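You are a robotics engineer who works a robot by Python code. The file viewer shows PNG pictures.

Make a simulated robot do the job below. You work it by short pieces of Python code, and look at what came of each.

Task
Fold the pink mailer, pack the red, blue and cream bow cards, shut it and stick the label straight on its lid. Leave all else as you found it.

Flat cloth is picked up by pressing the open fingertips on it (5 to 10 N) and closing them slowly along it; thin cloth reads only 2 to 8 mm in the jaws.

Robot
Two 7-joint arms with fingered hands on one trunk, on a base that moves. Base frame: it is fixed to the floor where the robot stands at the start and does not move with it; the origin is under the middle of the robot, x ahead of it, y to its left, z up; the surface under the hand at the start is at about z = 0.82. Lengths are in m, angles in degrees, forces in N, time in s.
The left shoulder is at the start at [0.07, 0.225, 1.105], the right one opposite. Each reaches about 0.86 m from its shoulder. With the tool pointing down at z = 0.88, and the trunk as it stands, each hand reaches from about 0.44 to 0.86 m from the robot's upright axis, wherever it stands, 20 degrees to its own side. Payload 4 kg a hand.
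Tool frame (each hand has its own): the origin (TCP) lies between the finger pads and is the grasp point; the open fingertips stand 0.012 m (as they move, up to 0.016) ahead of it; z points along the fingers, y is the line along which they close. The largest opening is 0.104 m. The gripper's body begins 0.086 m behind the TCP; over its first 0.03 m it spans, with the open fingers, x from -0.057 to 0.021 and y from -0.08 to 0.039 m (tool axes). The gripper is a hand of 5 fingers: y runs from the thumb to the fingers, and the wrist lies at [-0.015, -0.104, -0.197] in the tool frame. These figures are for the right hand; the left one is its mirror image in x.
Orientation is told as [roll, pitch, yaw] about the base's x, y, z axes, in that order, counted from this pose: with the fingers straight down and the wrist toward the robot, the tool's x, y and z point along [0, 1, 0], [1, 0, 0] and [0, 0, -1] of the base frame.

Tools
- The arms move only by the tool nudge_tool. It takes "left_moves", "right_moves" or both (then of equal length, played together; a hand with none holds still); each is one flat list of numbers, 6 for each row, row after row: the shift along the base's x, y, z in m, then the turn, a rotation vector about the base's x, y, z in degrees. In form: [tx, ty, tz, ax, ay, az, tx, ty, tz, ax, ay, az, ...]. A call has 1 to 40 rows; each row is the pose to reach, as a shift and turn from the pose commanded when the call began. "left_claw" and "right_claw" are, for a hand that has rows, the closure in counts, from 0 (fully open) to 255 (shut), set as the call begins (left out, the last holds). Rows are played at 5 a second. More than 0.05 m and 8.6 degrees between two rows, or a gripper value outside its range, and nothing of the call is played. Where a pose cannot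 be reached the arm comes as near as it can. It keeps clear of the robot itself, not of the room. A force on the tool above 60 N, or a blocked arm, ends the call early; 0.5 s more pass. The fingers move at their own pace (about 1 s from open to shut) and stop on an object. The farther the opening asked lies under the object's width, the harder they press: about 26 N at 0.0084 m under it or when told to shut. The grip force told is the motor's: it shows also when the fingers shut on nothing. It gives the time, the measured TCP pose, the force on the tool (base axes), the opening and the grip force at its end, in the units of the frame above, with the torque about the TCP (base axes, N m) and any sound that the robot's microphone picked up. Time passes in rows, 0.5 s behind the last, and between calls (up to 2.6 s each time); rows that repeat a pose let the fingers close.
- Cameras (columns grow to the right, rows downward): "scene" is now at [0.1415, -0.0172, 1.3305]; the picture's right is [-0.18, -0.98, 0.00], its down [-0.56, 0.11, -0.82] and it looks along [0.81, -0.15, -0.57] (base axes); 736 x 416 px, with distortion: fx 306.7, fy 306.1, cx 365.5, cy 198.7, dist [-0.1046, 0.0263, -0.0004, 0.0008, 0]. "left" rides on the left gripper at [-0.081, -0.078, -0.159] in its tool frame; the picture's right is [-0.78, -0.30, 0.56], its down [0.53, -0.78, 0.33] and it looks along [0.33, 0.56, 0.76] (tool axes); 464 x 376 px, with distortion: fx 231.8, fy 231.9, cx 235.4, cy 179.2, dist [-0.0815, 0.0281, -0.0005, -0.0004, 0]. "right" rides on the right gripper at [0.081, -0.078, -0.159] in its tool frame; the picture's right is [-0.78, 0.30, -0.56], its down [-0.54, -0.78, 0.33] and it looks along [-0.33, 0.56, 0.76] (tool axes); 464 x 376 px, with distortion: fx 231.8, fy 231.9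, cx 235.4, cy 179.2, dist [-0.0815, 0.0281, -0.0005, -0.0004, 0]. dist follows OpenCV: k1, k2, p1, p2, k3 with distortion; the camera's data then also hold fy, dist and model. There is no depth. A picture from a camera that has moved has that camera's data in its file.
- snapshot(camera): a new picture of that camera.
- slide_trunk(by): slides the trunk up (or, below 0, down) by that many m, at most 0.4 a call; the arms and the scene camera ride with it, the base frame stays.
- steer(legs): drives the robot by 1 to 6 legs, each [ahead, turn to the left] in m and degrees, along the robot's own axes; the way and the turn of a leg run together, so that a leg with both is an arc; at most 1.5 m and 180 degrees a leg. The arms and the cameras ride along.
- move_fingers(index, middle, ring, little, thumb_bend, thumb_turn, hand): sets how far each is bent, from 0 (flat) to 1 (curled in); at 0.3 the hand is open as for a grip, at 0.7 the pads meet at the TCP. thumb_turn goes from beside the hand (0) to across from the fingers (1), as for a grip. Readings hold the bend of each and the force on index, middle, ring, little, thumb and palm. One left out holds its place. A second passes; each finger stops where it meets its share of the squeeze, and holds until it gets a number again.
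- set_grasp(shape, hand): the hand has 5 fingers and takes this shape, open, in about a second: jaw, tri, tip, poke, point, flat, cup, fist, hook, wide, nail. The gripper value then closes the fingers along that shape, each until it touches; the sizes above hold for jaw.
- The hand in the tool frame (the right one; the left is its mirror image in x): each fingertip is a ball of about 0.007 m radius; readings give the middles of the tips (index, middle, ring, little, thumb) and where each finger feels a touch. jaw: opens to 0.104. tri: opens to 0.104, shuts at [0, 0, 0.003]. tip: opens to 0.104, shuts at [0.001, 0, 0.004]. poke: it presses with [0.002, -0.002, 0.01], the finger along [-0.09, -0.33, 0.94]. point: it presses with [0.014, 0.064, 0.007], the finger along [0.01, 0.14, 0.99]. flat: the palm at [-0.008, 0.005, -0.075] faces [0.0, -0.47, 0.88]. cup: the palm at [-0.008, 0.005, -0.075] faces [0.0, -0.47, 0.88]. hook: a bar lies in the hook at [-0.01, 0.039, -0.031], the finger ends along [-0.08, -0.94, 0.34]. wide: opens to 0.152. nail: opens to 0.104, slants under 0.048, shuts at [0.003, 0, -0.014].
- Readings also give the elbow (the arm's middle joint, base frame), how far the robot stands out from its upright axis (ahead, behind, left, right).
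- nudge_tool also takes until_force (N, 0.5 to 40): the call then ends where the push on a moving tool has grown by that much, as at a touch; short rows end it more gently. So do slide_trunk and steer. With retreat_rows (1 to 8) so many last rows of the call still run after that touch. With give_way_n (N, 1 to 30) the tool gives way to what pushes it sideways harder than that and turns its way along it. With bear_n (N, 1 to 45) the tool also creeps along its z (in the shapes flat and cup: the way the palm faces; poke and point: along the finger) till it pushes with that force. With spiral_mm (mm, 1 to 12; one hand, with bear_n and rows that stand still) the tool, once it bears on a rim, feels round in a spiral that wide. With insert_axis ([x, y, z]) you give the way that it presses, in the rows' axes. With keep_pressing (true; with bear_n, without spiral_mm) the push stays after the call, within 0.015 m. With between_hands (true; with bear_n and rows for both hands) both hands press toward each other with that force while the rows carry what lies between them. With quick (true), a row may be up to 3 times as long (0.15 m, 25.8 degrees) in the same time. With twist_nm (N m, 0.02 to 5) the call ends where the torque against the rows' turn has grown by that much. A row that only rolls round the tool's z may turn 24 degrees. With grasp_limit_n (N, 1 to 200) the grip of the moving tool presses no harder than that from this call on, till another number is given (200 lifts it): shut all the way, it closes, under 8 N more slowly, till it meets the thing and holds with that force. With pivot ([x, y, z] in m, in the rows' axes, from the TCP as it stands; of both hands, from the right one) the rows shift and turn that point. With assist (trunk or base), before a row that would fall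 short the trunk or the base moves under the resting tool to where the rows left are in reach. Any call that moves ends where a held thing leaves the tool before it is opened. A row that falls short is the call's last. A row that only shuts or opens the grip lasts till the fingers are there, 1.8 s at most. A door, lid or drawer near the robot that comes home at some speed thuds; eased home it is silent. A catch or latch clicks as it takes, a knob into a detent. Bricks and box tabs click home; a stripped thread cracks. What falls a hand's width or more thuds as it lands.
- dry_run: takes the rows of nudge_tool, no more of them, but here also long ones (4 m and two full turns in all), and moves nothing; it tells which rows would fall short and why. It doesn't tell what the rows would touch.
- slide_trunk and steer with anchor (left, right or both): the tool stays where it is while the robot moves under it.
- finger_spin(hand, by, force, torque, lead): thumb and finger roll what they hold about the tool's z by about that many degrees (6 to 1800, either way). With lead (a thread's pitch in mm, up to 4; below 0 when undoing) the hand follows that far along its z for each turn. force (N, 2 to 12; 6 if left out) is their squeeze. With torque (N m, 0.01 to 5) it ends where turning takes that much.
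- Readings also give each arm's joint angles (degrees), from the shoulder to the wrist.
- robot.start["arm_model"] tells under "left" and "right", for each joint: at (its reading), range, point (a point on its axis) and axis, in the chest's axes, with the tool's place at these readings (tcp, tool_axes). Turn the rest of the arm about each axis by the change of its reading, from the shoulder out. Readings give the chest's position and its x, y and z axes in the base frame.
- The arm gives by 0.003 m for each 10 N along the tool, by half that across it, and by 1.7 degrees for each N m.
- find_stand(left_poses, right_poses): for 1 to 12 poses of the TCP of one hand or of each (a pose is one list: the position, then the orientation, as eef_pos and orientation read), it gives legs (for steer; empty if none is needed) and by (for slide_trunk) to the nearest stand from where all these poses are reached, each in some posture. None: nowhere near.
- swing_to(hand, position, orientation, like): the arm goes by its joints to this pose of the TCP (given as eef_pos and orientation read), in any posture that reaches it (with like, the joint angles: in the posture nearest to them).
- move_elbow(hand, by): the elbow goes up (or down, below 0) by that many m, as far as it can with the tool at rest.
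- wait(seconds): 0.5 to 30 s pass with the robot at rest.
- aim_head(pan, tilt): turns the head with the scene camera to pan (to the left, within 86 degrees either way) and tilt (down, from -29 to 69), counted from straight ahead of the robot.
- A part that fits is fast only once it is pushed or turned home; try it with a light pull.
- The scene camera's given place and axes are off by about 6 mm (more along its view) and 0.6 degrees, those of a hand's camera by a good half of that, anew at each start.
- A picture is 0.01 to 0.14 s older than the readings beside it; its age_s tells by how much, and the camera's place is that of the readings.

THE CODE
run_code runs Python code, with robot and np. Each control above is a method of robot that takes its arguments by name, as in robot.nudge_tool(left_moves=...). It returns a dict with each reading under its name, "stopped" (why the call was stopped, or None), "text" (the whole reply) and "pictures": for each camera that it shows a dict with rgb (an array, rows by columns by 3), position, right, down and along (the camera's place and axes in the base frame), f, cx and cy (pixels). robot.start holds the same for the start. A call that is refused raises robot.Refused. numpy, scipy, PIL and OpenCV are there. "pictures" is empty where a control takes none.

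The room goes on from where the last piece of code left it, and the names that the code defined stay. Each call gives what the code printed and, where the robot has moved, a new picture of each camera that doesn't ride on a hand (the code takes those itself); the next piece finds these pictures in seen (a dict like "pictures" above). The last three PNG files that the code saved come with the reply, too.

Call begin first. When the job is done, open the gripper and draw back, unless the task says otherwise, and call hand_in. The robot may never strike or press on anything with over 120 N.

Request:
begin()

```text
The code runs in /workdir/runs/start0.
t: 0.0
left_eef_pos: [0.5278, 0.1477, 1.0073]
left_orientation: [0.0, 0.0, 0.0]
left_wrist_force: [0.4, -0.8, -0.7]
left_torque: [-0.02, -0.01, -0.01]
left_opening: 0.1035
left_grasp_force: 0.2
left_shape: jaw
left_bend: [0.3, 0.3, 0.3, 0.3, 0.3, 0.97]
left_finger forces: [0.0, 0.0, 0.0, 0.0, 0.1, 0.1]
left_fingertips: [[-0.0062, 0.0581, 0.0025], [0.0112, 0.0599, 0.0042], [0.0275, 0.0596, 0.0], [0.0432, 0.0573, -0.0192], [0.0004, -0.059, 0.0019]]
left_joint angles: [64.7, 29.5, -38.3, 116.2, 44.2, -115.2, 50.8]
left_elbow: [0.3426, 0.3783, 0.9945]
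right_eef_pos: [0.5624, -0.2382, 0.9325]
right_orientation: [0.0, 0.0, -0.1]
right_wrist_force: [0.2, -0.6, 0.3]
right_torque: [0.03, -0.03, 0.02]
right_opening: 0.1038
right_grasp_force: 0.0
right_shape: jaw
right_bend: [0.3, 0.3, 0.3, 0.3, 0.3, 0.97]
right_finger forces: [0.0, 0.0, 0.0, 0.1, 0.0, 0.0]
right_fingertips: [[0.0062, 0.0584, 0.0026], [-0.0104, 0.0588, 0.0043], [-0.0276, 0.0593, -0.0006], [-0.0431, 0.057, -0.0191], [-0.0002, -0.059, 0.0016]]
right_joint angles: [44.4, 31.7, -20.4, 112.5, 33.6, -105.4, 29.5]
right_elbow: [0.2836, -0.3926, 0.914]
trunk travel left (down, up): [-0.6, 0.34]
robot x, y, heading: [-0.0005, -0.0015, -0.0]
stands out: [0.638, 0.27, 0.453, 0.469]
chest position: [0.0004, 0.0007, 1.1028]
chest axes: [[1.0, 0.0, -0.0002], [0.0, 1.0, 0.0], [0.0002, 0.0, 1.0]]
head pan, tilt: [-10.6, 34.9]
at 0 s; pictures: scene
```

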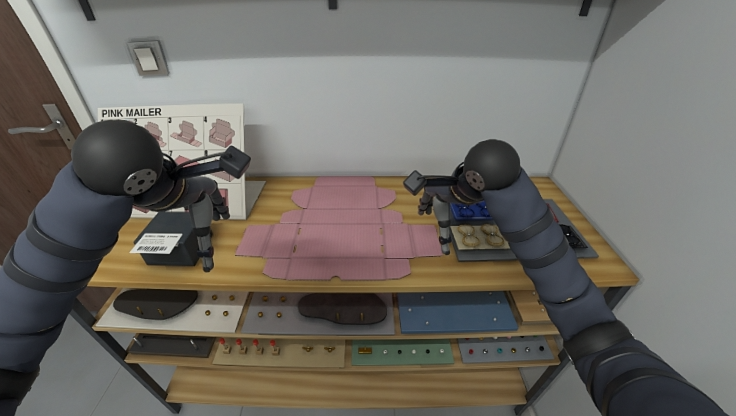

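```python
from PIL import Image
import cv2, json
print(robot.start.keys())
print(robot.start['arm_model'])
for c in ['scene','left','right']:
    r=robot.snapshot(camera=c)
    p=r['pictures'][c]
    print(c,{k:v for k,v in p.items() if k!='rgb'})
    im=Image.fromarray(p['rgb']); im=im.resize((im.width*2,im.height*2),Image.LANCZOS); im.save(c+'.png')
```

```text
dict_keys(['stopped', 'text', 't', 'left_eef_pos', 'left_orientation', 'left_wrist_force', 'left_torque', 'left_opening', 'left_grasp_force', 'left_shape', 'left_bend', 'left_finger forces', 'left_fingertips', 'left_joint angles', 'left_elbow', 'right_eef_pos', 'right_orientation', 'right_wrist_force', 'right_torque', 'right_opening', 'right_grasp_force', 'right_shape', 'right_bend', 'right_finger forces', 'right_fingertips', 'right_joint angles', 'right_elbow', 'trunk travel left (down, up)', 'robot x, y, heading', 'stands out', 'chest position', 'chest axes', 'head pan, tilt', 'pictures', 'arm_model'])
{'left': {'at': [64.74, 29.49, -38.33, 116.17, 44.16, -115.17, 50.82], 'range': [[-66.0, 170.0], [-23.0, 147.0], [-147.0, 147.0], [2.0, 144.0], [-164.0, 164.0], [-115.0, 115.0], [-172.0, 172.0]], 'point': [[0.0698, 0.155, 0.0001], [0.0698, 0.225, 0.0001], [0.1477, 0.2738, -0.0367], [0.3418, 0.3767, -0.1108], [0.3813, 0.3112, -0.0446], [0.4236, 0.1633, 0.0995], [0.4567, 0.1633, 0.0556]], 'axis': [[0.0, -1.0, 0.0], [0.4265, 0.0, 0.9045], [-0.7873, -0.4923, 0.3712], [0.0848, -0.6828, -0.7257], [-0.2009, 0.7016, -0.6836], [-0.6191, -0.6318, -0.4664], [-0.6017, -0.0001, 0.7988]], 'slides': [False, False, False, False, False, False, False], 'tcp': [0.528, 0.1483, -0.0977], 'tool_axes': [[-0.0002, 1.0, 0.0], [1.0, 0.0002, -0.0002], [-0.0002, 0.0, -1.0]]}, 'right': {'at': [44.38, 31.73, -20.37, 112.48, 33.63, -105.43,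 29.46], 'range': [[-66.0, 170.0], [-23.0, 147.0], [-147.0, 147.0], [2.0, 144.0], [-164.0, 164.0], [-115.0, 115.0], [-172.0, 172.0]], 'point': [[0.0698, -0.155, 0.0001], [0.0698, -0.225, 0.0001], [0.1287, -0.277, -0.0601], [0.2821, -0.3926, -0.19], [0.3498, -0.353, -0.126], [0.4572, -0.2529, 0.0253], [0.4903, -0.2529, -0.0187]], 'axis': [[0.0, -1.0, 0.0], [-0.7145, 0.0, -0.6996], [0.595, -0.5259, -0.6077], [-0.0963, -0.7973, 0.5958], [0.5097, 0.4747, 0.7176], [0.3933, -0.8703, 0.2963], [0.602, 0.0002, -0.7985]], 'slides': [False, False, False, False, False, False, False], 'tcp': [0.5617, -0.2379, -0.172], 'tool_axes': [[-0.0007, 1.0, -0.0003], [1.0, 0.0007, 0.0003], [0.0003, -0.0003, -1.0]]}}
scene {'position': array([ 0.1415, -0.0172,  1.3305]), 'right': array([-0.1844, -0.9829,  0.    ]), 'down': array([-0.5628,  0.1056, -0.8198]), 'along': array([ 0.8057, -0.1512, -0.5726]), 'f': 306.7, 'cx': 365.5, 'cy': 198.7, 'fy': 306.1, 'dist': array([-0.1046,  0.0263, -0.0004,  0.0008,  0.    ]), 'model': 'radial', 'age_s': 0.046}
left {'position': array([0.45  , 0.0678, 1.1661]), 'right': array([-0.2975, -0.7756, -0.5567]), 'down': array([-0.7771,  0.5354, -0.3308]), 'along': array([ 0.5546,  0.3342, -0.762 ]), 'f': 231.8, 'cx': 235.4, 'cy': 179.2, 'fy': 231.9, 'dist': array([-0.0815,  0.0281, -0.0005, -0.0004,  0.    ]), 'model': 'radial', 'age_s': 0.012}
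right {'position': array([ 0.4826, -0.1564,  1.0904]), 'right': array([ 0.2969, -0.7753,  0.5575]), 'down': array([-0.7764, -0.5359, -0.3318]), 'along': array([ 0.556 , -0.3344, -0.761 ]), 'f': 231.8, 'cx': 235.4, 'cy': 179.2, 'fy': 231.9, 'dist': array([-0.0815,  0.0281, -0.0005, -0.0004,  0.    ]), 'model': 'radial', 'age_s': 0.025}
at 0 s; pictures: scene.png, left.png, right.png
```

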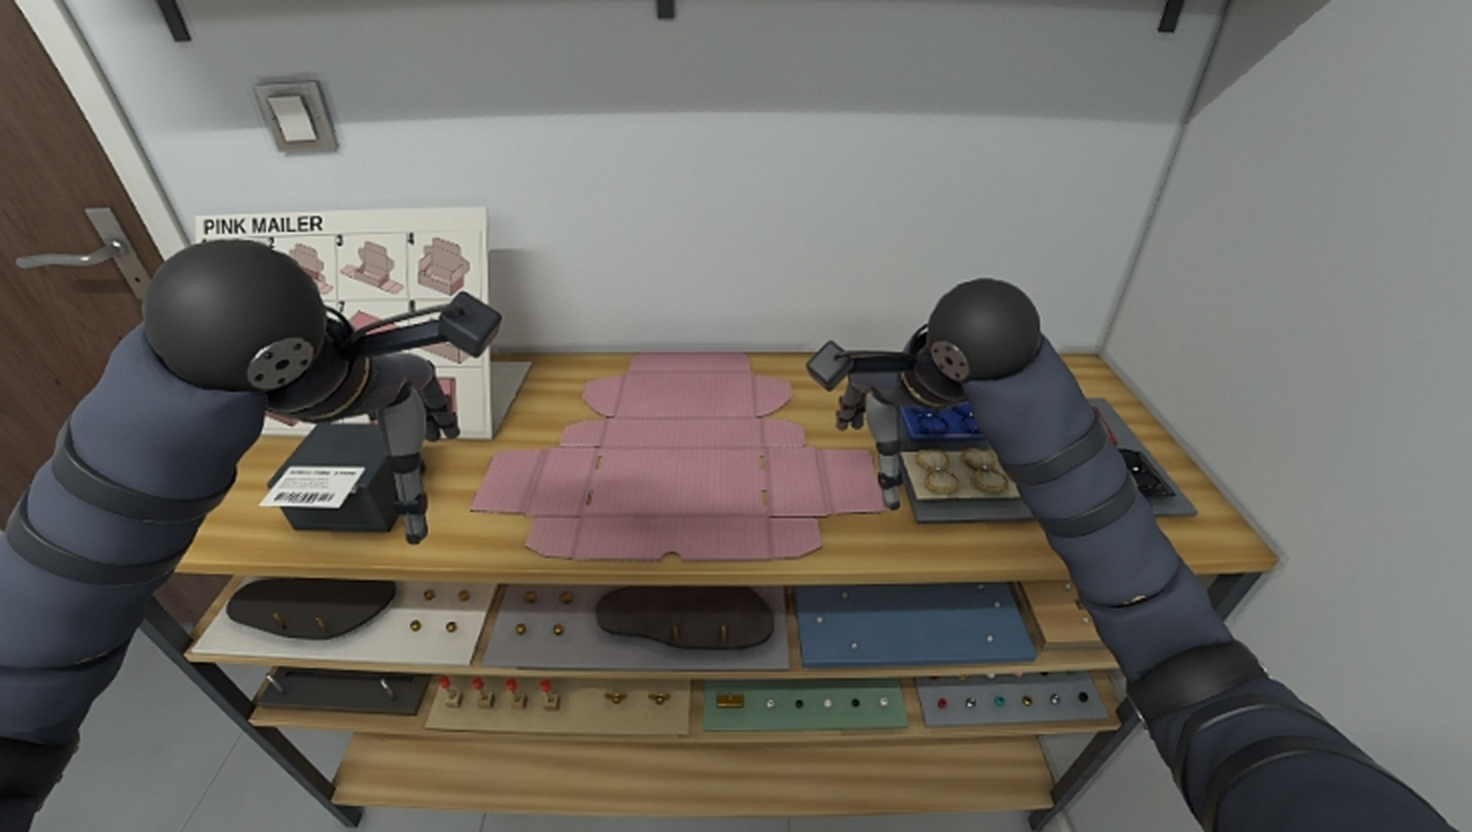

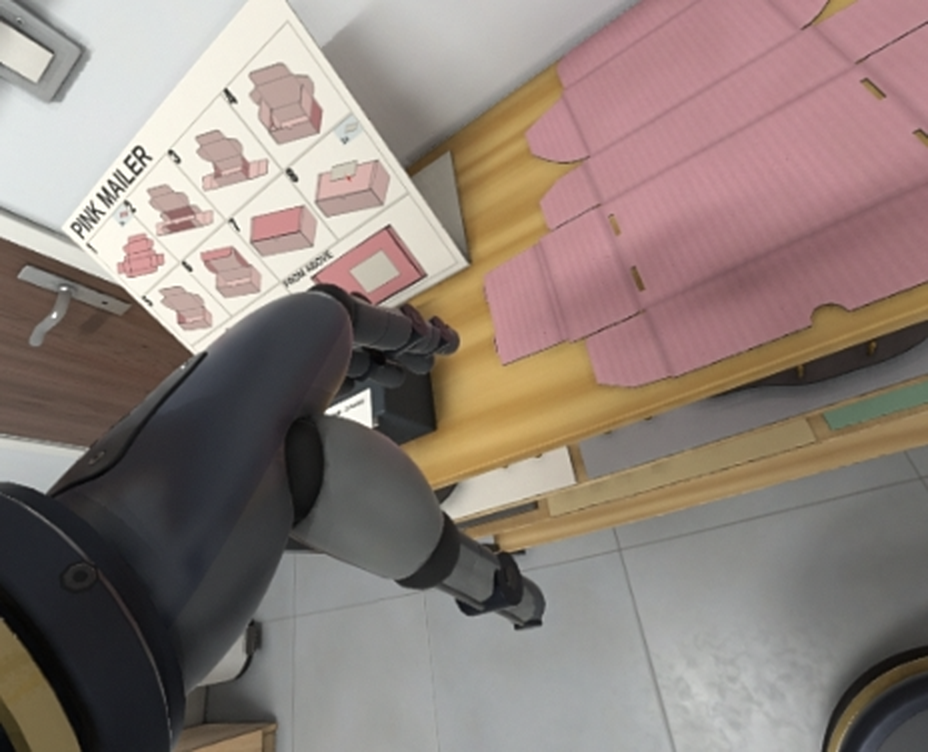

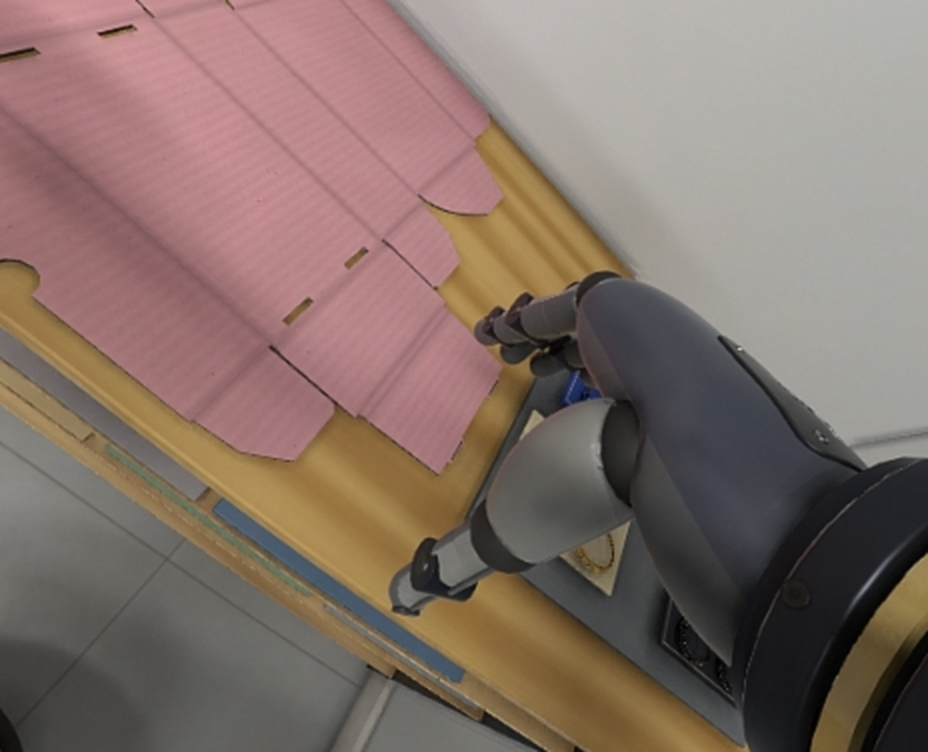

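```python
src = r'''
import numpy as np, cv2
from PIL import Image, ImageDraw
from scipy.spatial.transform import Rotation as Rot
R0=np.array([[0,1,0],[1,0,0],[0,0,-1.]]).T
def ori2R(o): return Rot.from_euler('xyz',o,degrees=True).as_matrix()@R0
def R2ori(R): return Rot.from_matrix(R@R0.T).as_euler('xyz',degrees=True)
def Kof(p): return np.array([[p['f'],0,p['cx']],[0,p['fy'],p['cy']],[0,0,1.]])
def Rcam(p):
    M=np.array([p['right'],p['down'],p['along']]).T
    u,s,vt=np.linalg.svd(M); return u@vt
def ray(p,u,v):
    q=cv2.undistortPointsIter(np.array([[[u,v]]],float),Kof(p),np.array(p['dist'],float),None,None,(cv2.TERM_CRITERIA_COUNT|cv2.TERM_CRITERIA_EPS,50,1e-9))[0,0]
    d=Rcam(p)@np.array([q[0],q[1],1.]); return d/np.linalg.norm(d)
def onz(p,u,v,z):
    d=ray(p,u,v); o=np.array(p['position']); return o+d*(z-o[2])/d[2]
def onplane(p,u,v,p0,n):
    d=ray(p,u,v); o=np.array(p['position']); return o+d*np.dot(np.array(p0)-o,n)/np.dot(d,n)
def proj(p,P):
    P=np.atleast_2d(np.array(P,float)); X=(P-np.array(p['position']))@Rcam(p)
    x=X[:,0]/X[:,2]; y=X[:,1]/X[:,2]; k1,k2,p1,p2,k3=p['dist']; r2=x*x+y*y
    f=1+k1*r2+k2*r2*r2+k3*r2**3
    xd=x*f+2*p1*x*y+p2*(r2+2*x*x); yd=y*f+p1*(r2+2*y*y)+2*p2*x*y
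    o=np.stack([p['f']*xd+p['cx'],p['fy']*yd+p['cy']],1); o[X[:,2]<=0.01]=-1e4
    return o
def tri(obs):
    A=np.zeros((3,3));b=np.zeros(3)
    for p,u,v in obs:
        d=ray(p,u,v);M=np.eye(3)-np.outer(d,d);A+=M;b+=M@np.array(p['position'])
    X=np.linalg.solve(A,b)
    return X,[float(np.linalg.norm(proj(p,X)[0]-[u,v])) for p,u,v in obs]
def warp(p,o,ex,ey,w,h,res):
    uu,vv=np.meshgrid(np.arange(int(w/res)),np.arange(int(h/res)))
    P=np.array(o)+uu.reshape(-1,1)*res*np.array(ex)+vv.reshape(-1,1)*res*np.array(ey)
    q=proj(p,P).reshape(uu.shape+(2,)).astype(np.float32)
    return cv2.remap(np.ascontiguousarray(p['rgb']),q[...,0],q[...,1],cv2.INTER_CUBIC)
def top(p,z,x0,x1,y0,y1,res=0.001,name=None,grid=0.05):
    im=warp(p,[x1,y1,z],[0,-1,0],[-1,0,0],y1-y0,x1-x0,res)
    im=Image.fromarray(im);d=ImageDraw.Draw(im,'RGBA')
    if grid:
        for x in np.arange(np.ceil(x0/grid)*grid,x1,grid):
            v=(x1-x)/res; d.line([(0,v),(im.width,v)],fill=(0,0,255,60)); d.text((2,v),'%.2f'%x,fill=(0,0,255,255))
        for y in np.arange(np.ceil(y0/grid)*grid,y1,grid):
            u=(y1-y)/res; d.line([(u,0),(u,im.height)],fill=(0,0,255,60)); d.text((u+2,2),'%.2f'%y,fill=(0,0,255,255))
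    if name: im.save(name)
    return im
def show(p,name,s=2,box=None,pts=None):
    im=Image.fromarray(p['rgb']); x0=y0=0
    if box: im=im.crop(box); x0,y0=box[:2]
    im=im.resize((int(im.width*s),int(im.height*s)),Image.LANCZOS)
    if pts is not None:
        d=ImageDraw.Draw(im)
        for q in proj(p,pts):
            u=(q[0]+.5-x0)*s;v=(q[1]+.5-y0)*s; d.ellipse([u-2,v-2,u+2,v+2],fill=(0,255,0))
    im.save(name); return im
'''
open('geo.py','w').write(src); exec(src)
S=dict(robot.start)
def upd(r):
    for k,v in r.items():
        if k not in('pictures',): S[k]=v
    return r
def snap(c):
    r=robot.snapshot(camera=c); return r['pictures'][c]
p=snap('scene')
top(p,0.82,0.4,1.1,-0.8,0.5,0.001,'top.png')
r=robot.snapshot(camera='left'); print(r.keys()); print(r['text'])
```

```text
dict_keys(['stopped', 'text', 'taken', 'pictures'])
taken
at 0 s; pictures: top.png
```

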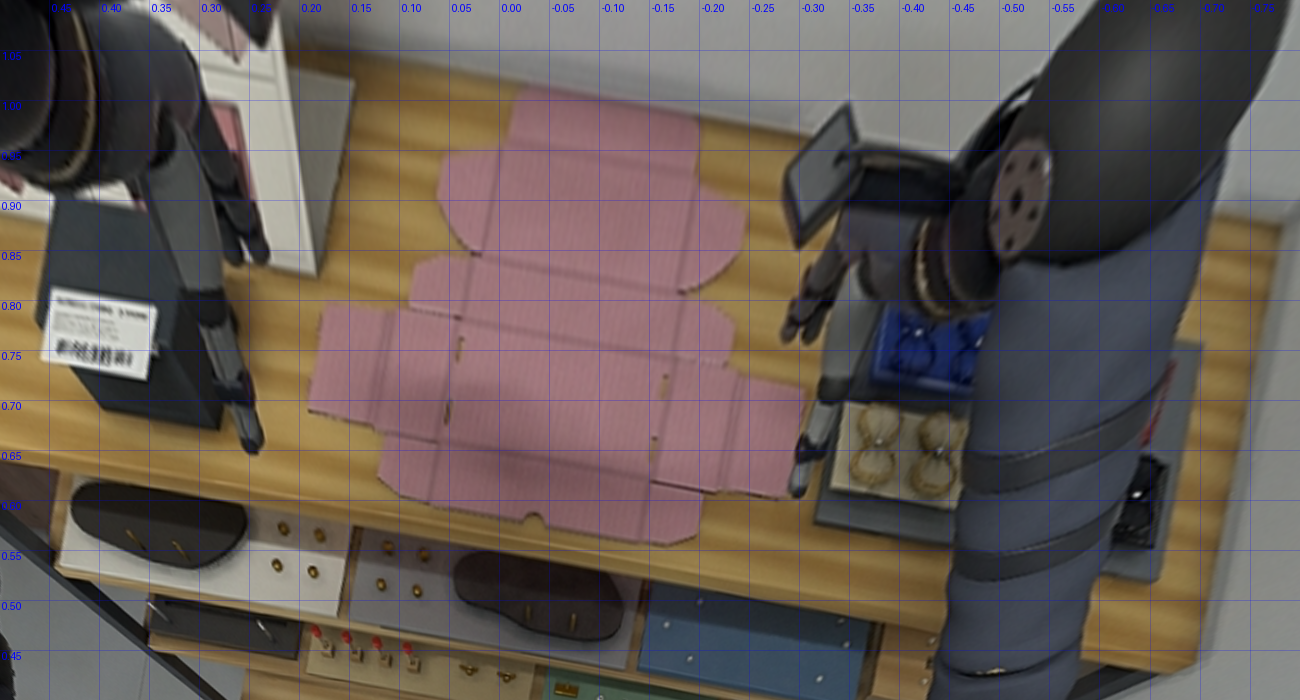

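```python
pL=snap('left'); pR=snap('right'); pS=snap('scene')
h=lambda u,v:((u+.5)/2-.5,(v+.5)/2-.5)
print('card BR',tri([(pL,*h(468,263)),(pS,*h(492,438))]))
print('card TL',tri([(pL,*h(63,228)),(pS,*h(196,216))]))
print('notch',tri([(pL,*h(826,306)),(pS,*h(671,552))]))
print('slotL near',tri([(pL,*h(637,278)),(pS,*h(590,497))]))
print('slotR near',tri([(pR,*h(298,311)),(pS,*h(764,497)),(pL,*h(923,137))]))
print('slotR far',tri([(pR,*h(356,257)),(pS,*h(762,462)),(pL,*h(874,88))]))
src2=r'''
def pose(h): return np.array(S[h+'_eef_pos'],float), ori2R(S[h+'_orientation'])
def rows_to(p0,Ra,wps,step=0.03,astep=7.0):
    rows=[];pp,RR=p0,Ra
    for (p1,R1) in wps:
        p1=np.array(p1,float); R1=RR if R1 is None else R1
        rv=Rot.from_matrix(R1@RR.T).as_rotvec()
        n=max(1,int(np.ceil(max(np.linalg.norm(p1-pp)/step,np.degrees(np.linalg.norm(rv))/astep)-1e-6)))
        for i in range(1,n+1):
            p=pp+(p1-pp)*i/n; R=Rot.from_rotvec(rv*i/n).as_matrix()@RR
            rows.append(list(p-p0)+list(Rot.from_matrix(R@Ra.T).as_rotvec(degrees=True)))
        pp,RR=p1,R1
    return rows
def flat(rows): return [float(x) for r in rows for x in r]
def rep(r,hs=('left','right')):
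    s='t=%.1f stop=%s'%(r['t'],r['stopped'])
    for h in hs:
        s+='\n %s p=%s o=%s F=%s open=%s g=%s ff=%s'%(h[0],r[h+'_eef_pos'],r[h+'_orientation'],r[h+'_wrist_force'],r.get(h+'_opening'),r.get(h+'_grasp_force'),r.get(h+'_finger forces'))
    for k in r:
        if k not in robot.start and 'pictures' not in k: s+='\n  %s: %s'%(k,r[k])
    print(s)
def go(h,wps,step=0.03,astep=7.0,claw=None,hold=0,quiet=False,**kw):
    p0,Ra=pose(h); rows=rows_to(p0,Ra,wps,step,astep); rows+= [rows[-1]]*hold
    assert len(rows)<=40,len(rows)
    a={h+'_moves':flat(rows)}
    if claw is not None: a[h+'_claw']=int(claw)
    r=upd(robot.nudge_tool(**a,**kw))
    if not quiet or r['stopped']: rep(r,(h,))
    return r
def dry(h,wps,step=0.03,astep=7.0):
    p0,Ra=pose(h); rows=rows_to(p0,Ra,wps,step,astep)
    r=robot.dry_run(**{h+'_moves':flat(rows)}); return r['text']
CAMP={'left':np.array([-0.081,-0.078,-0.159]),'right':np.array([0.081,-0.078,-0.159])}
'''
open('mot.py','w').write(src2); exec(src2)
CAMR={}
for hh,pp in(('left',pL),('right',pR)):
    p0,Ra=pose(hh); CAMR[hh]=Ra.T@Rcam(pp); print(Ra.T@(pp['position']-p0)); print(CAMR[hh])
```

```text
card BR (array([0.75587526, 0.16394538, 0.87245306]), [0.6747487617980777, 0.5318938034881876])
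card TL (array([1.05206782, 0.5719271 , 1.08561957]), [1.7436612392671076, 1.4084953112659588])
notch (array([ 0.56490245, -0.03145222,  0.84285017]), [2.4296708687921664, 1.409315094285471])
slotL near (array([0.65824641, 0.05046688, 0.84608084]), [2.08033308866694, 1.4096862730435014])
slotR near (array([ 0.6351935 , -0.14929105,  0.82825922]), [4.7727166691995215, 2.387040988225225, 3.099162671829477])
slotR far (array([ 0.69299344, -0.1603174 ,  0.829462  ]), [3.2491712052247657, 2.622644637545231, 3.2083018395478886])
[-0.0799 -0.0778 -0.1588]
[[-0.77563357  0.53543949  0.33421119]
 [-0.29747132 -0.77710585  0.55463259]
 [ 0.55668966  0.33077341  0.76202728]]
[ 0.0816606  -0.07994265 -0.1579    ]
[[-0.77475188 -0.53723243 -0.33337793]
 [ 0.29822055 -0.77543972  0.55655884]
 [-0.55751594  0.33177486  0.76098713]]
at 0 s; pictures: none, as the robot has not moved
```

```python
R=ori2R([0,-25,0])
tcp=np.array([0.60,0.35,1.13])-R@CAMP['left']
print(tcp)
wp=[([0.58,0.25,1.06],ori2R([0,-10,0])),(tcp,R)]
print(dry('left',wp))
go('left',wp)
p=snap('left'); show(p,'left.png',3)
```

```text
[0.73788831 0.431      1.01886129]
every row is in reach
left fingertips at the last pose, as now bent (base frame): [[0.792, 0.426, 1.04], [0.793, 0.443, 1.04], [0.793, 0.46, 1.044], [0.782, 0.475, 1.06], [0.686, 0.432, 0.992]]
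t=3.3 stop=None
 l p=[0.7388, 0.4319, 1.0178] o=[-0.1, -25.0, 0.0] F=[-0.1, -0.5, 0.3] open=0.1035 g=0.0 ff=[0.0, 0.1, 0.1, 0.0, 0.0, 0.1]
  left joints allow a turn about the tool's z of: [60.0, -120.0]
at 3 s; pictures: scene, left.png
```

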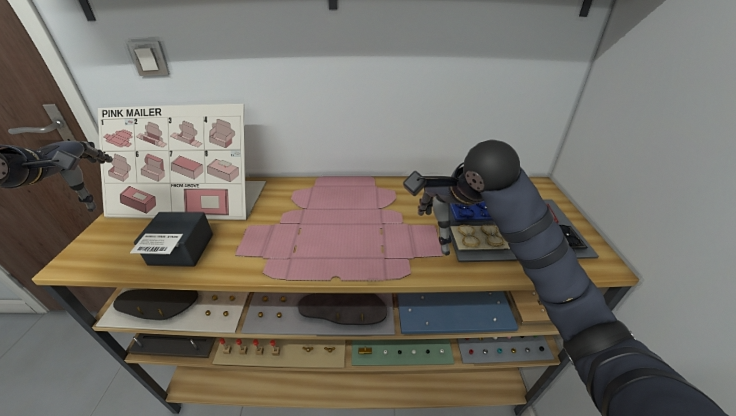

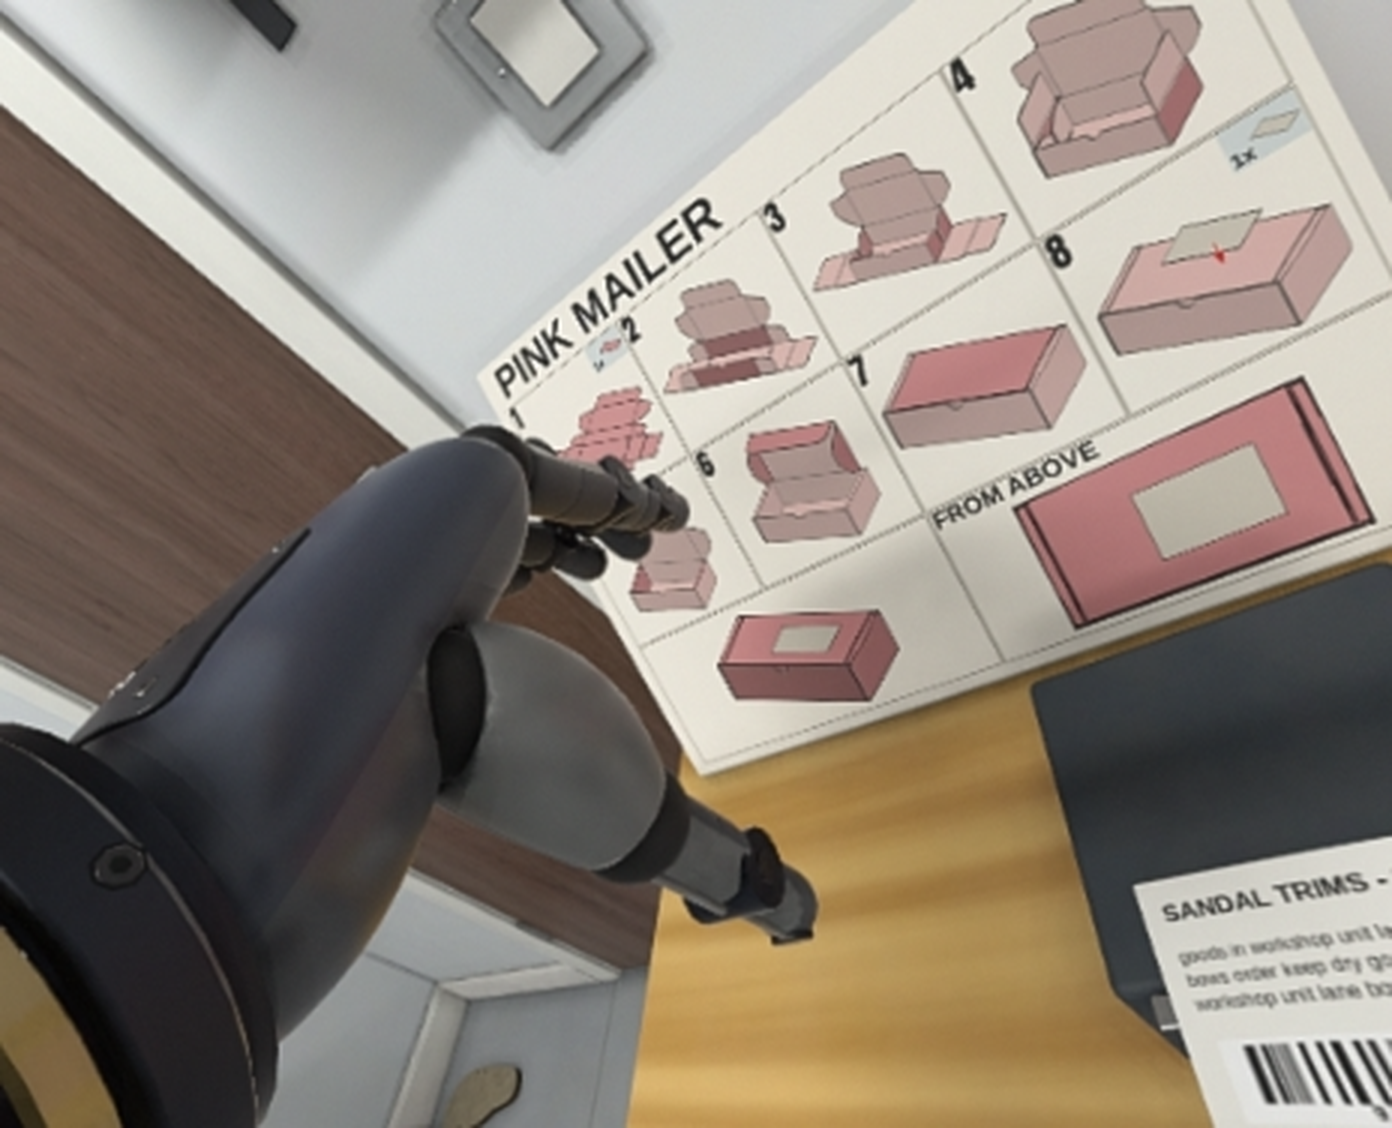

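```python
pS=snap('scene'); pL1=p
t3=lambda u,v:((u+.5)/3-.5,(v+.5)/3-.5)
TL,_=tri([(pL1,*t3(476,375)),(pS,98,108)]); print(TL,_)
BL,_=tri([(pL1,*t3(701,776)),(pS,103,217)]); print(BL,_)
BR=onz(pS,246,219,BL[2]); print(BR)
R=ori2R([0,-35,-15])
tcp=np.array([0.63,0.50,1.12])-R@CAMP['left']; print(tcp)
wp=[(tcp,R)]
print(dry('left',wp))
```

```text
[1.05559783 0.56952721 1.08697368] [0.87107757843346, 0.7697200135932473]
[0.87014981 0.57384562 0.84605968] [0.2653209351826781, 0.2080366244316612]
[0.79122964 0.17274342 0.84605968]
[0.80077221 0.5380991  1.03449379]
left hand would fall short: row 5 (row 5: the arm is stretched; short by 0.018 m and 3.0 degrees; no clear posture reaches the last pose from here; it does with the base 0.1 m ahead and 0.0 to the left; it does with the tool turned by [24.0, -6.0, 17.0] degrees about the base axes; with assist the robot looks for a place from which the rows are in reach)
left fingertips at the last pose, as now bent (base frame): [[0.846, 0.519, 1.066], [0.852, 0.535, 1.066], [0.855, 0.552, 1.07], [0.846, 0.57, 1.084], [0.755, 0.55, 1.0]]
at 3 s; pictures: scene
```

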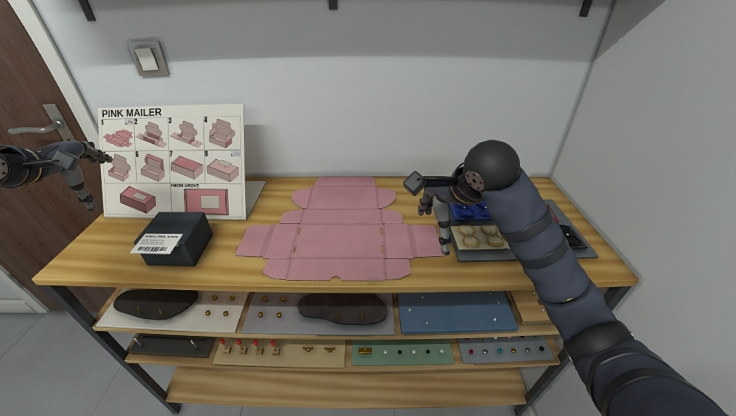

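```python
R=ori2R([0,-35,0])
tcp=np.array([0.645,0.42,1.14])-R@CAMP['left']; print(tcp)
wp=[(tcp,R)]
print(dry('left',wp))
go('left',wp)
p=snap('left')
ex=(BR-BL)/np.linalg.norm(BR-BL); ey=(BL-TL); ey-=ex*(ey@ex); H=np.linalg.norm(ey); ey/=H
im=warp(p,BL-ey*H-ex*0.0,ex,ey,0.42,0.33,0.00028); Image.fromarray(im).save('card.png')
im=warp(pL1,BL-ey*H-ex*0.0,ex,ey,0.42,0.33,0.00028); Image.fromarray(im).save('card0.png')
```

```text
[0.80009251 0.501      1.05449379]
every row is in reach
left fingertips at the last pose, as now bent (base frame): [[0.849, 0.495, 1.086], [0.85, 0.512, 1.086], [0.849, 0.529, 1.09], [0.835, 0.544, 1.104], [0.752, 0.501, 1.02]]
t=4.7 stop=None
 l p=[0.7989, 0.5022, 1.0544] o=[0.4, -35.1, -0.3] F=[-0.6, 0.2, -0.4] open=0.1035 g=0.1 ff=[0.0, 0.0, 0.1, 0.1, 0.0, 0.0]
  left joints allow a turn about the tool's z of: [20.0, -90.0]
at 5 s; pictures: scene, card.png, card0.png
```

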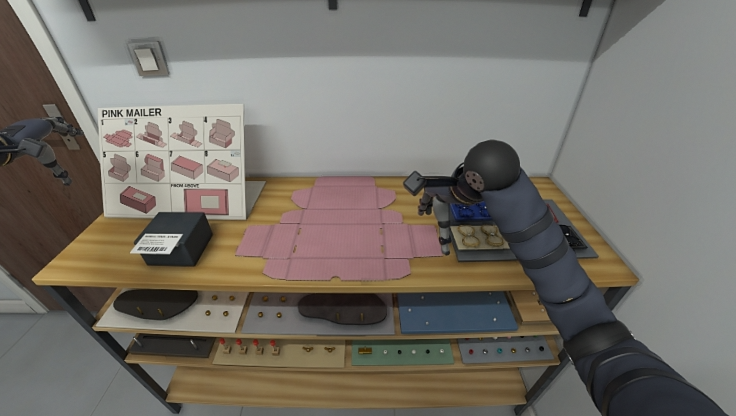

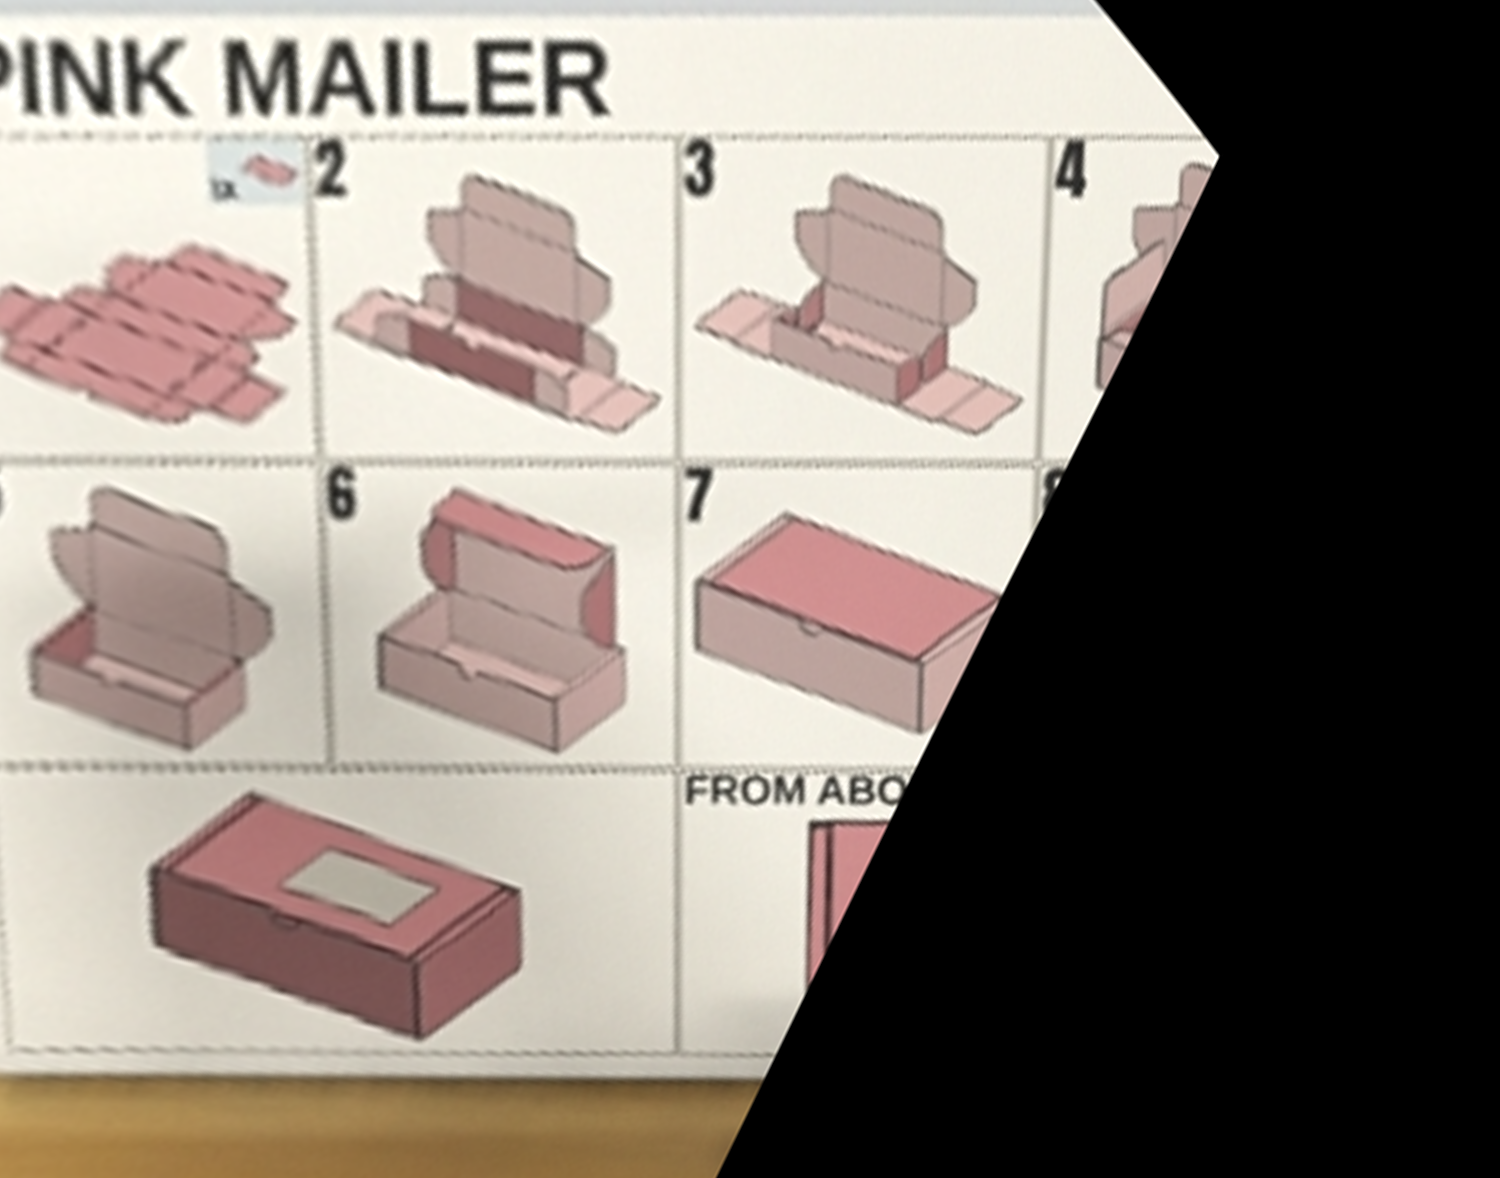

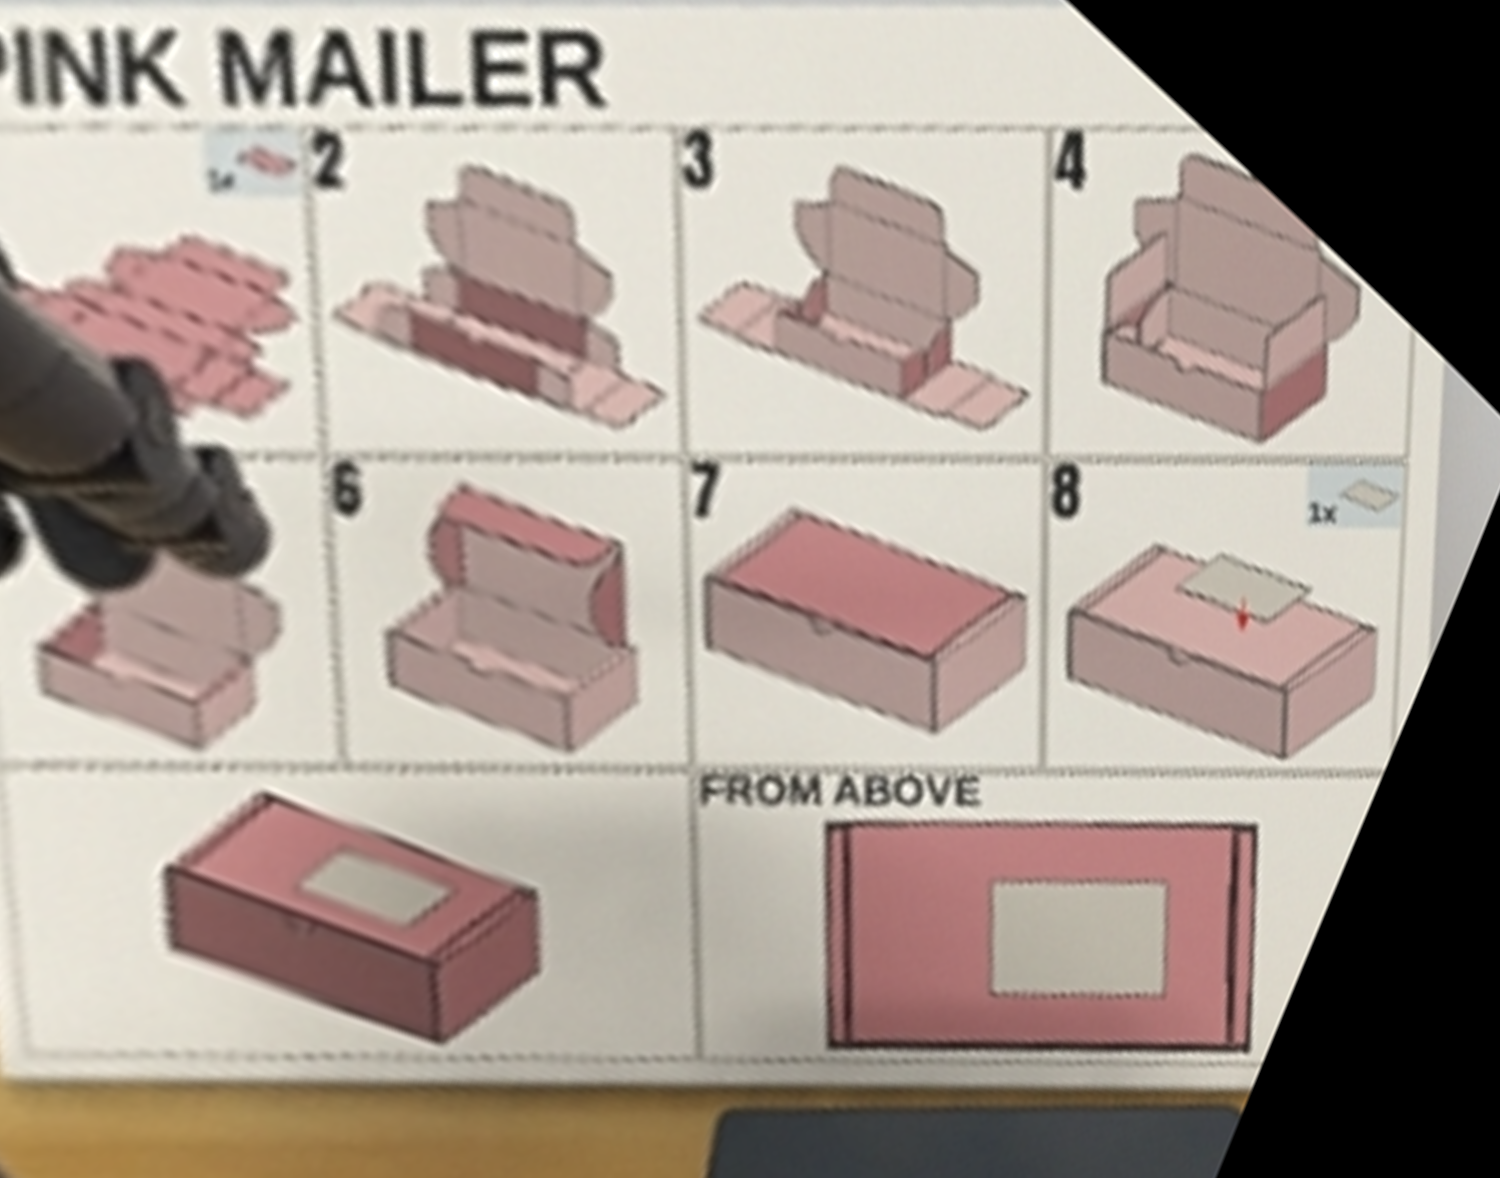

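```python
go('left',[([0.60,0.35,1.05],ori2R([0,-25,0])),([0.53,0.25,1.03],ori2R([0,-20,0]))])
go('right',[([0.56,-0.30,1.02],ori2R([0,-15,0])),([0.58,-0.58,1.02],ori2R([0,-15,-10]))])
p=snap('right'); show(p,'right.png',3)
pS=snap('scene'); show(pS,'scene.png',5,box=(400,160,660,300))
```

```text
t=7.8 stop=None
 l p=[0.5317, 0.2501, 1.031] o=[0.1, -19.9, 0.2] F=[-0.6, -0.7, -0.2] open=0.1035 g=0.2 ff=[0.0, 0.0, 0.0, 0.0, 0.0, 0.1]
  left joints allow a turn about the tool's z of: [220.0, -110.0]
t=11.0 stop=None
 r p=[0.5782, -0.579, 1.0201] o=[0.4, -14.9, -9.6] F=[-0.2, 0.4, 0.0] open=0.1038 g=0.0 ff=[0.1, 0.0, 0.0, 0.1, 0.0, 0.0]
  right joints allow a turn about the tool's z of: [150.0, -80.0]
at 11 s; pictures: scene, right.png, scene.png
```

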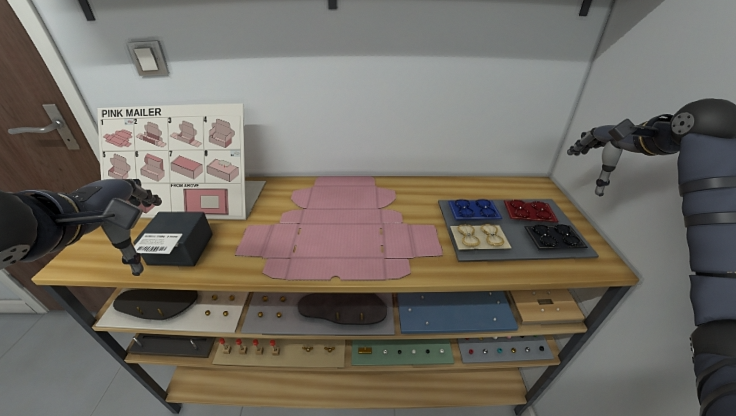

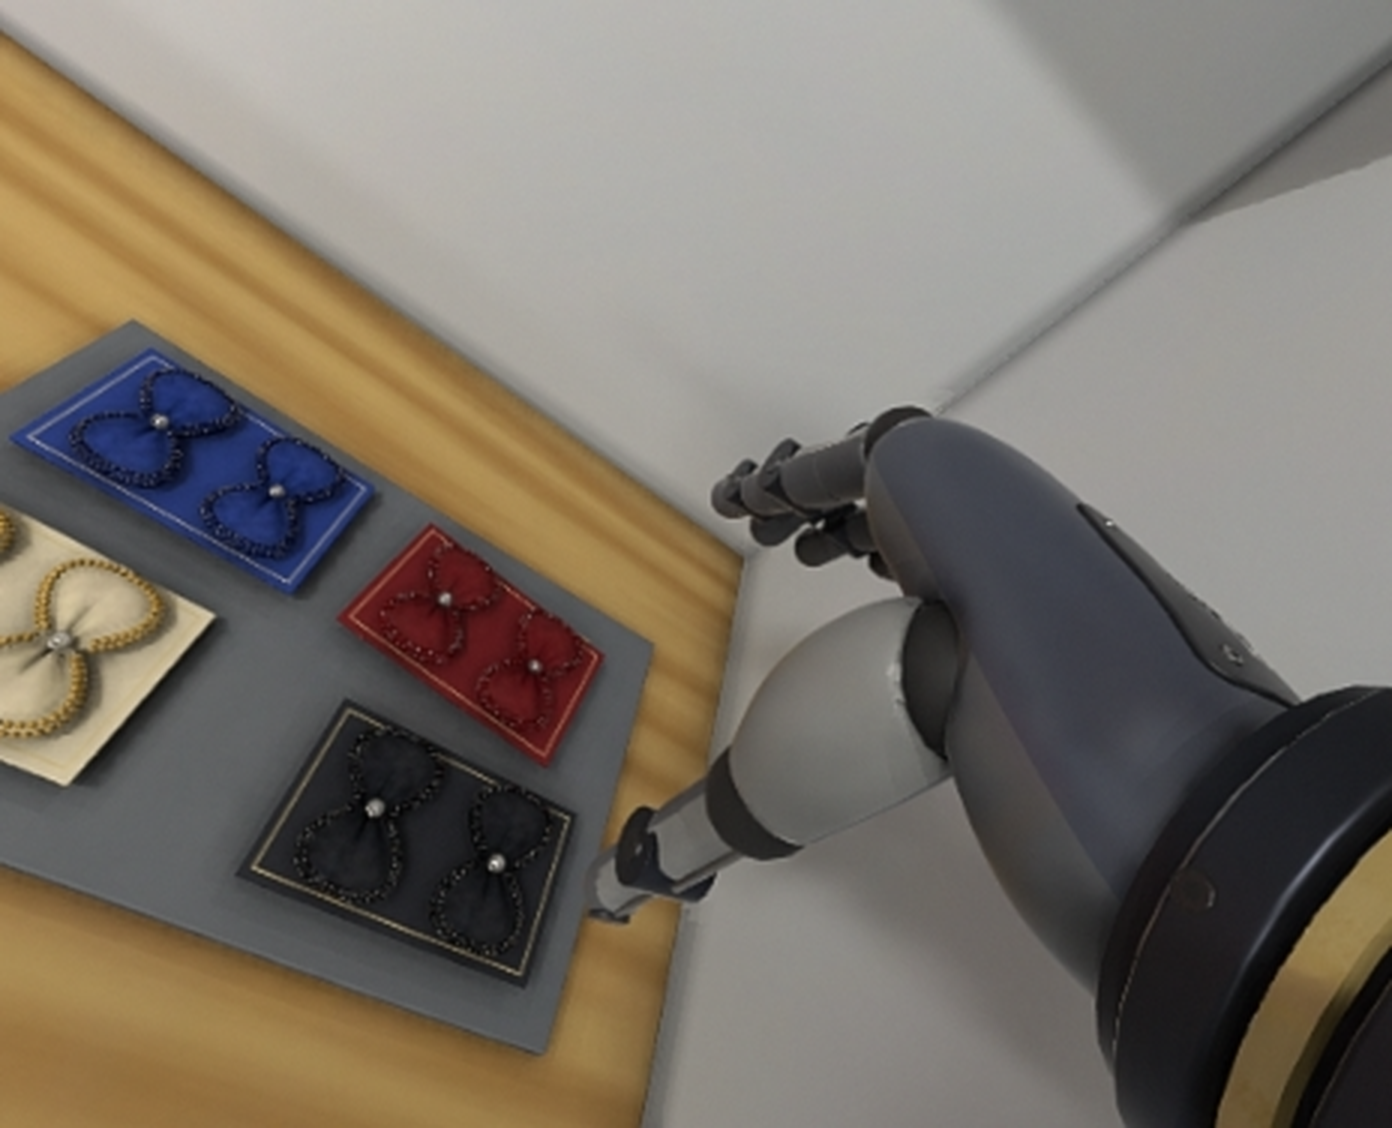

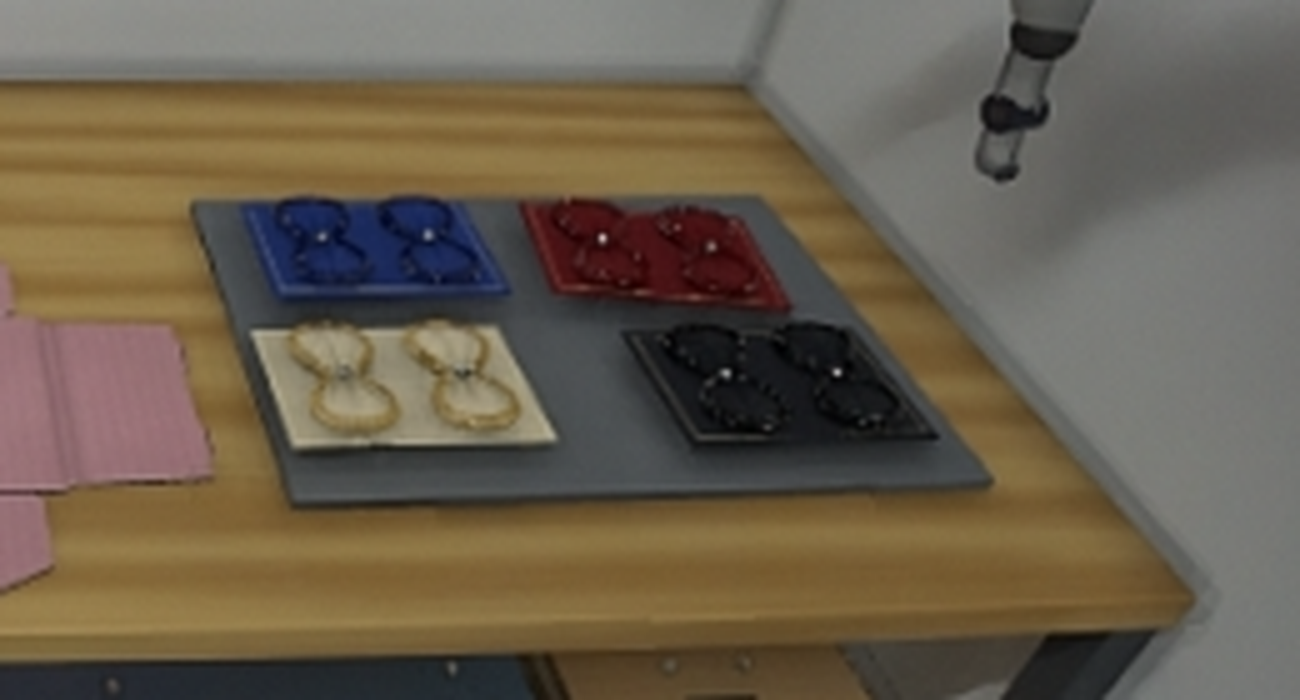

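```python
pR_cards=p; pS_init=pS
print(S['right_elbow'],S['stands out'])
go('right',[([0.52,-0.28,1.03],ori2R([0,-20,0]))])
r=upd(robot.slide_trunk(by=0.08)); rep(r); print(r['stands out'], r['chest position'])
top(pS_init,0.83,0.4,1.1,-0.8,0.65,0.001,'top.png')
```

```text
[0.2041, -0.5, 0.9774] [0.648, 0.27, 0.573, 0.641]
t=13.8 stop=None
 r p=[0.5217, -0.2792, 1.0288] o=[-0.5, -20.2, -0.4] F=[0.3, -0.4, 0.2] open=0.1038 g=0.1 ff=[0.0, 0.0, 0.0, 0.1, 0.1, 0.0]
  right joints allow a turn about the tool's z of: [110.0, -220.0]
t=15.3 stop=None
 l p=[0.5312, 0.2498, 1.1108] o=[0.1, -19.8, 0.1] F=[0.4, 0.1, -0.4] open=0.1035 g=0.1 ff=[0.1, 0.0, 0.1, 0.0, 0.0, 0.0]
 r p=[0.5206, -0.2795, 1.1088] o=[-0.5, -20.1, -0.3] F=[0.7, -0.2, 0.9] open=0.1038 g=0.1 ff=[0.1, 0.0, 0.0, 0.0, 0.1, 0.0]
[0.599, 0.27, 0.574, 0.516] [0.0005, -0.0009, 1.1814]
at 15 s; pictures: scene, top.png
```

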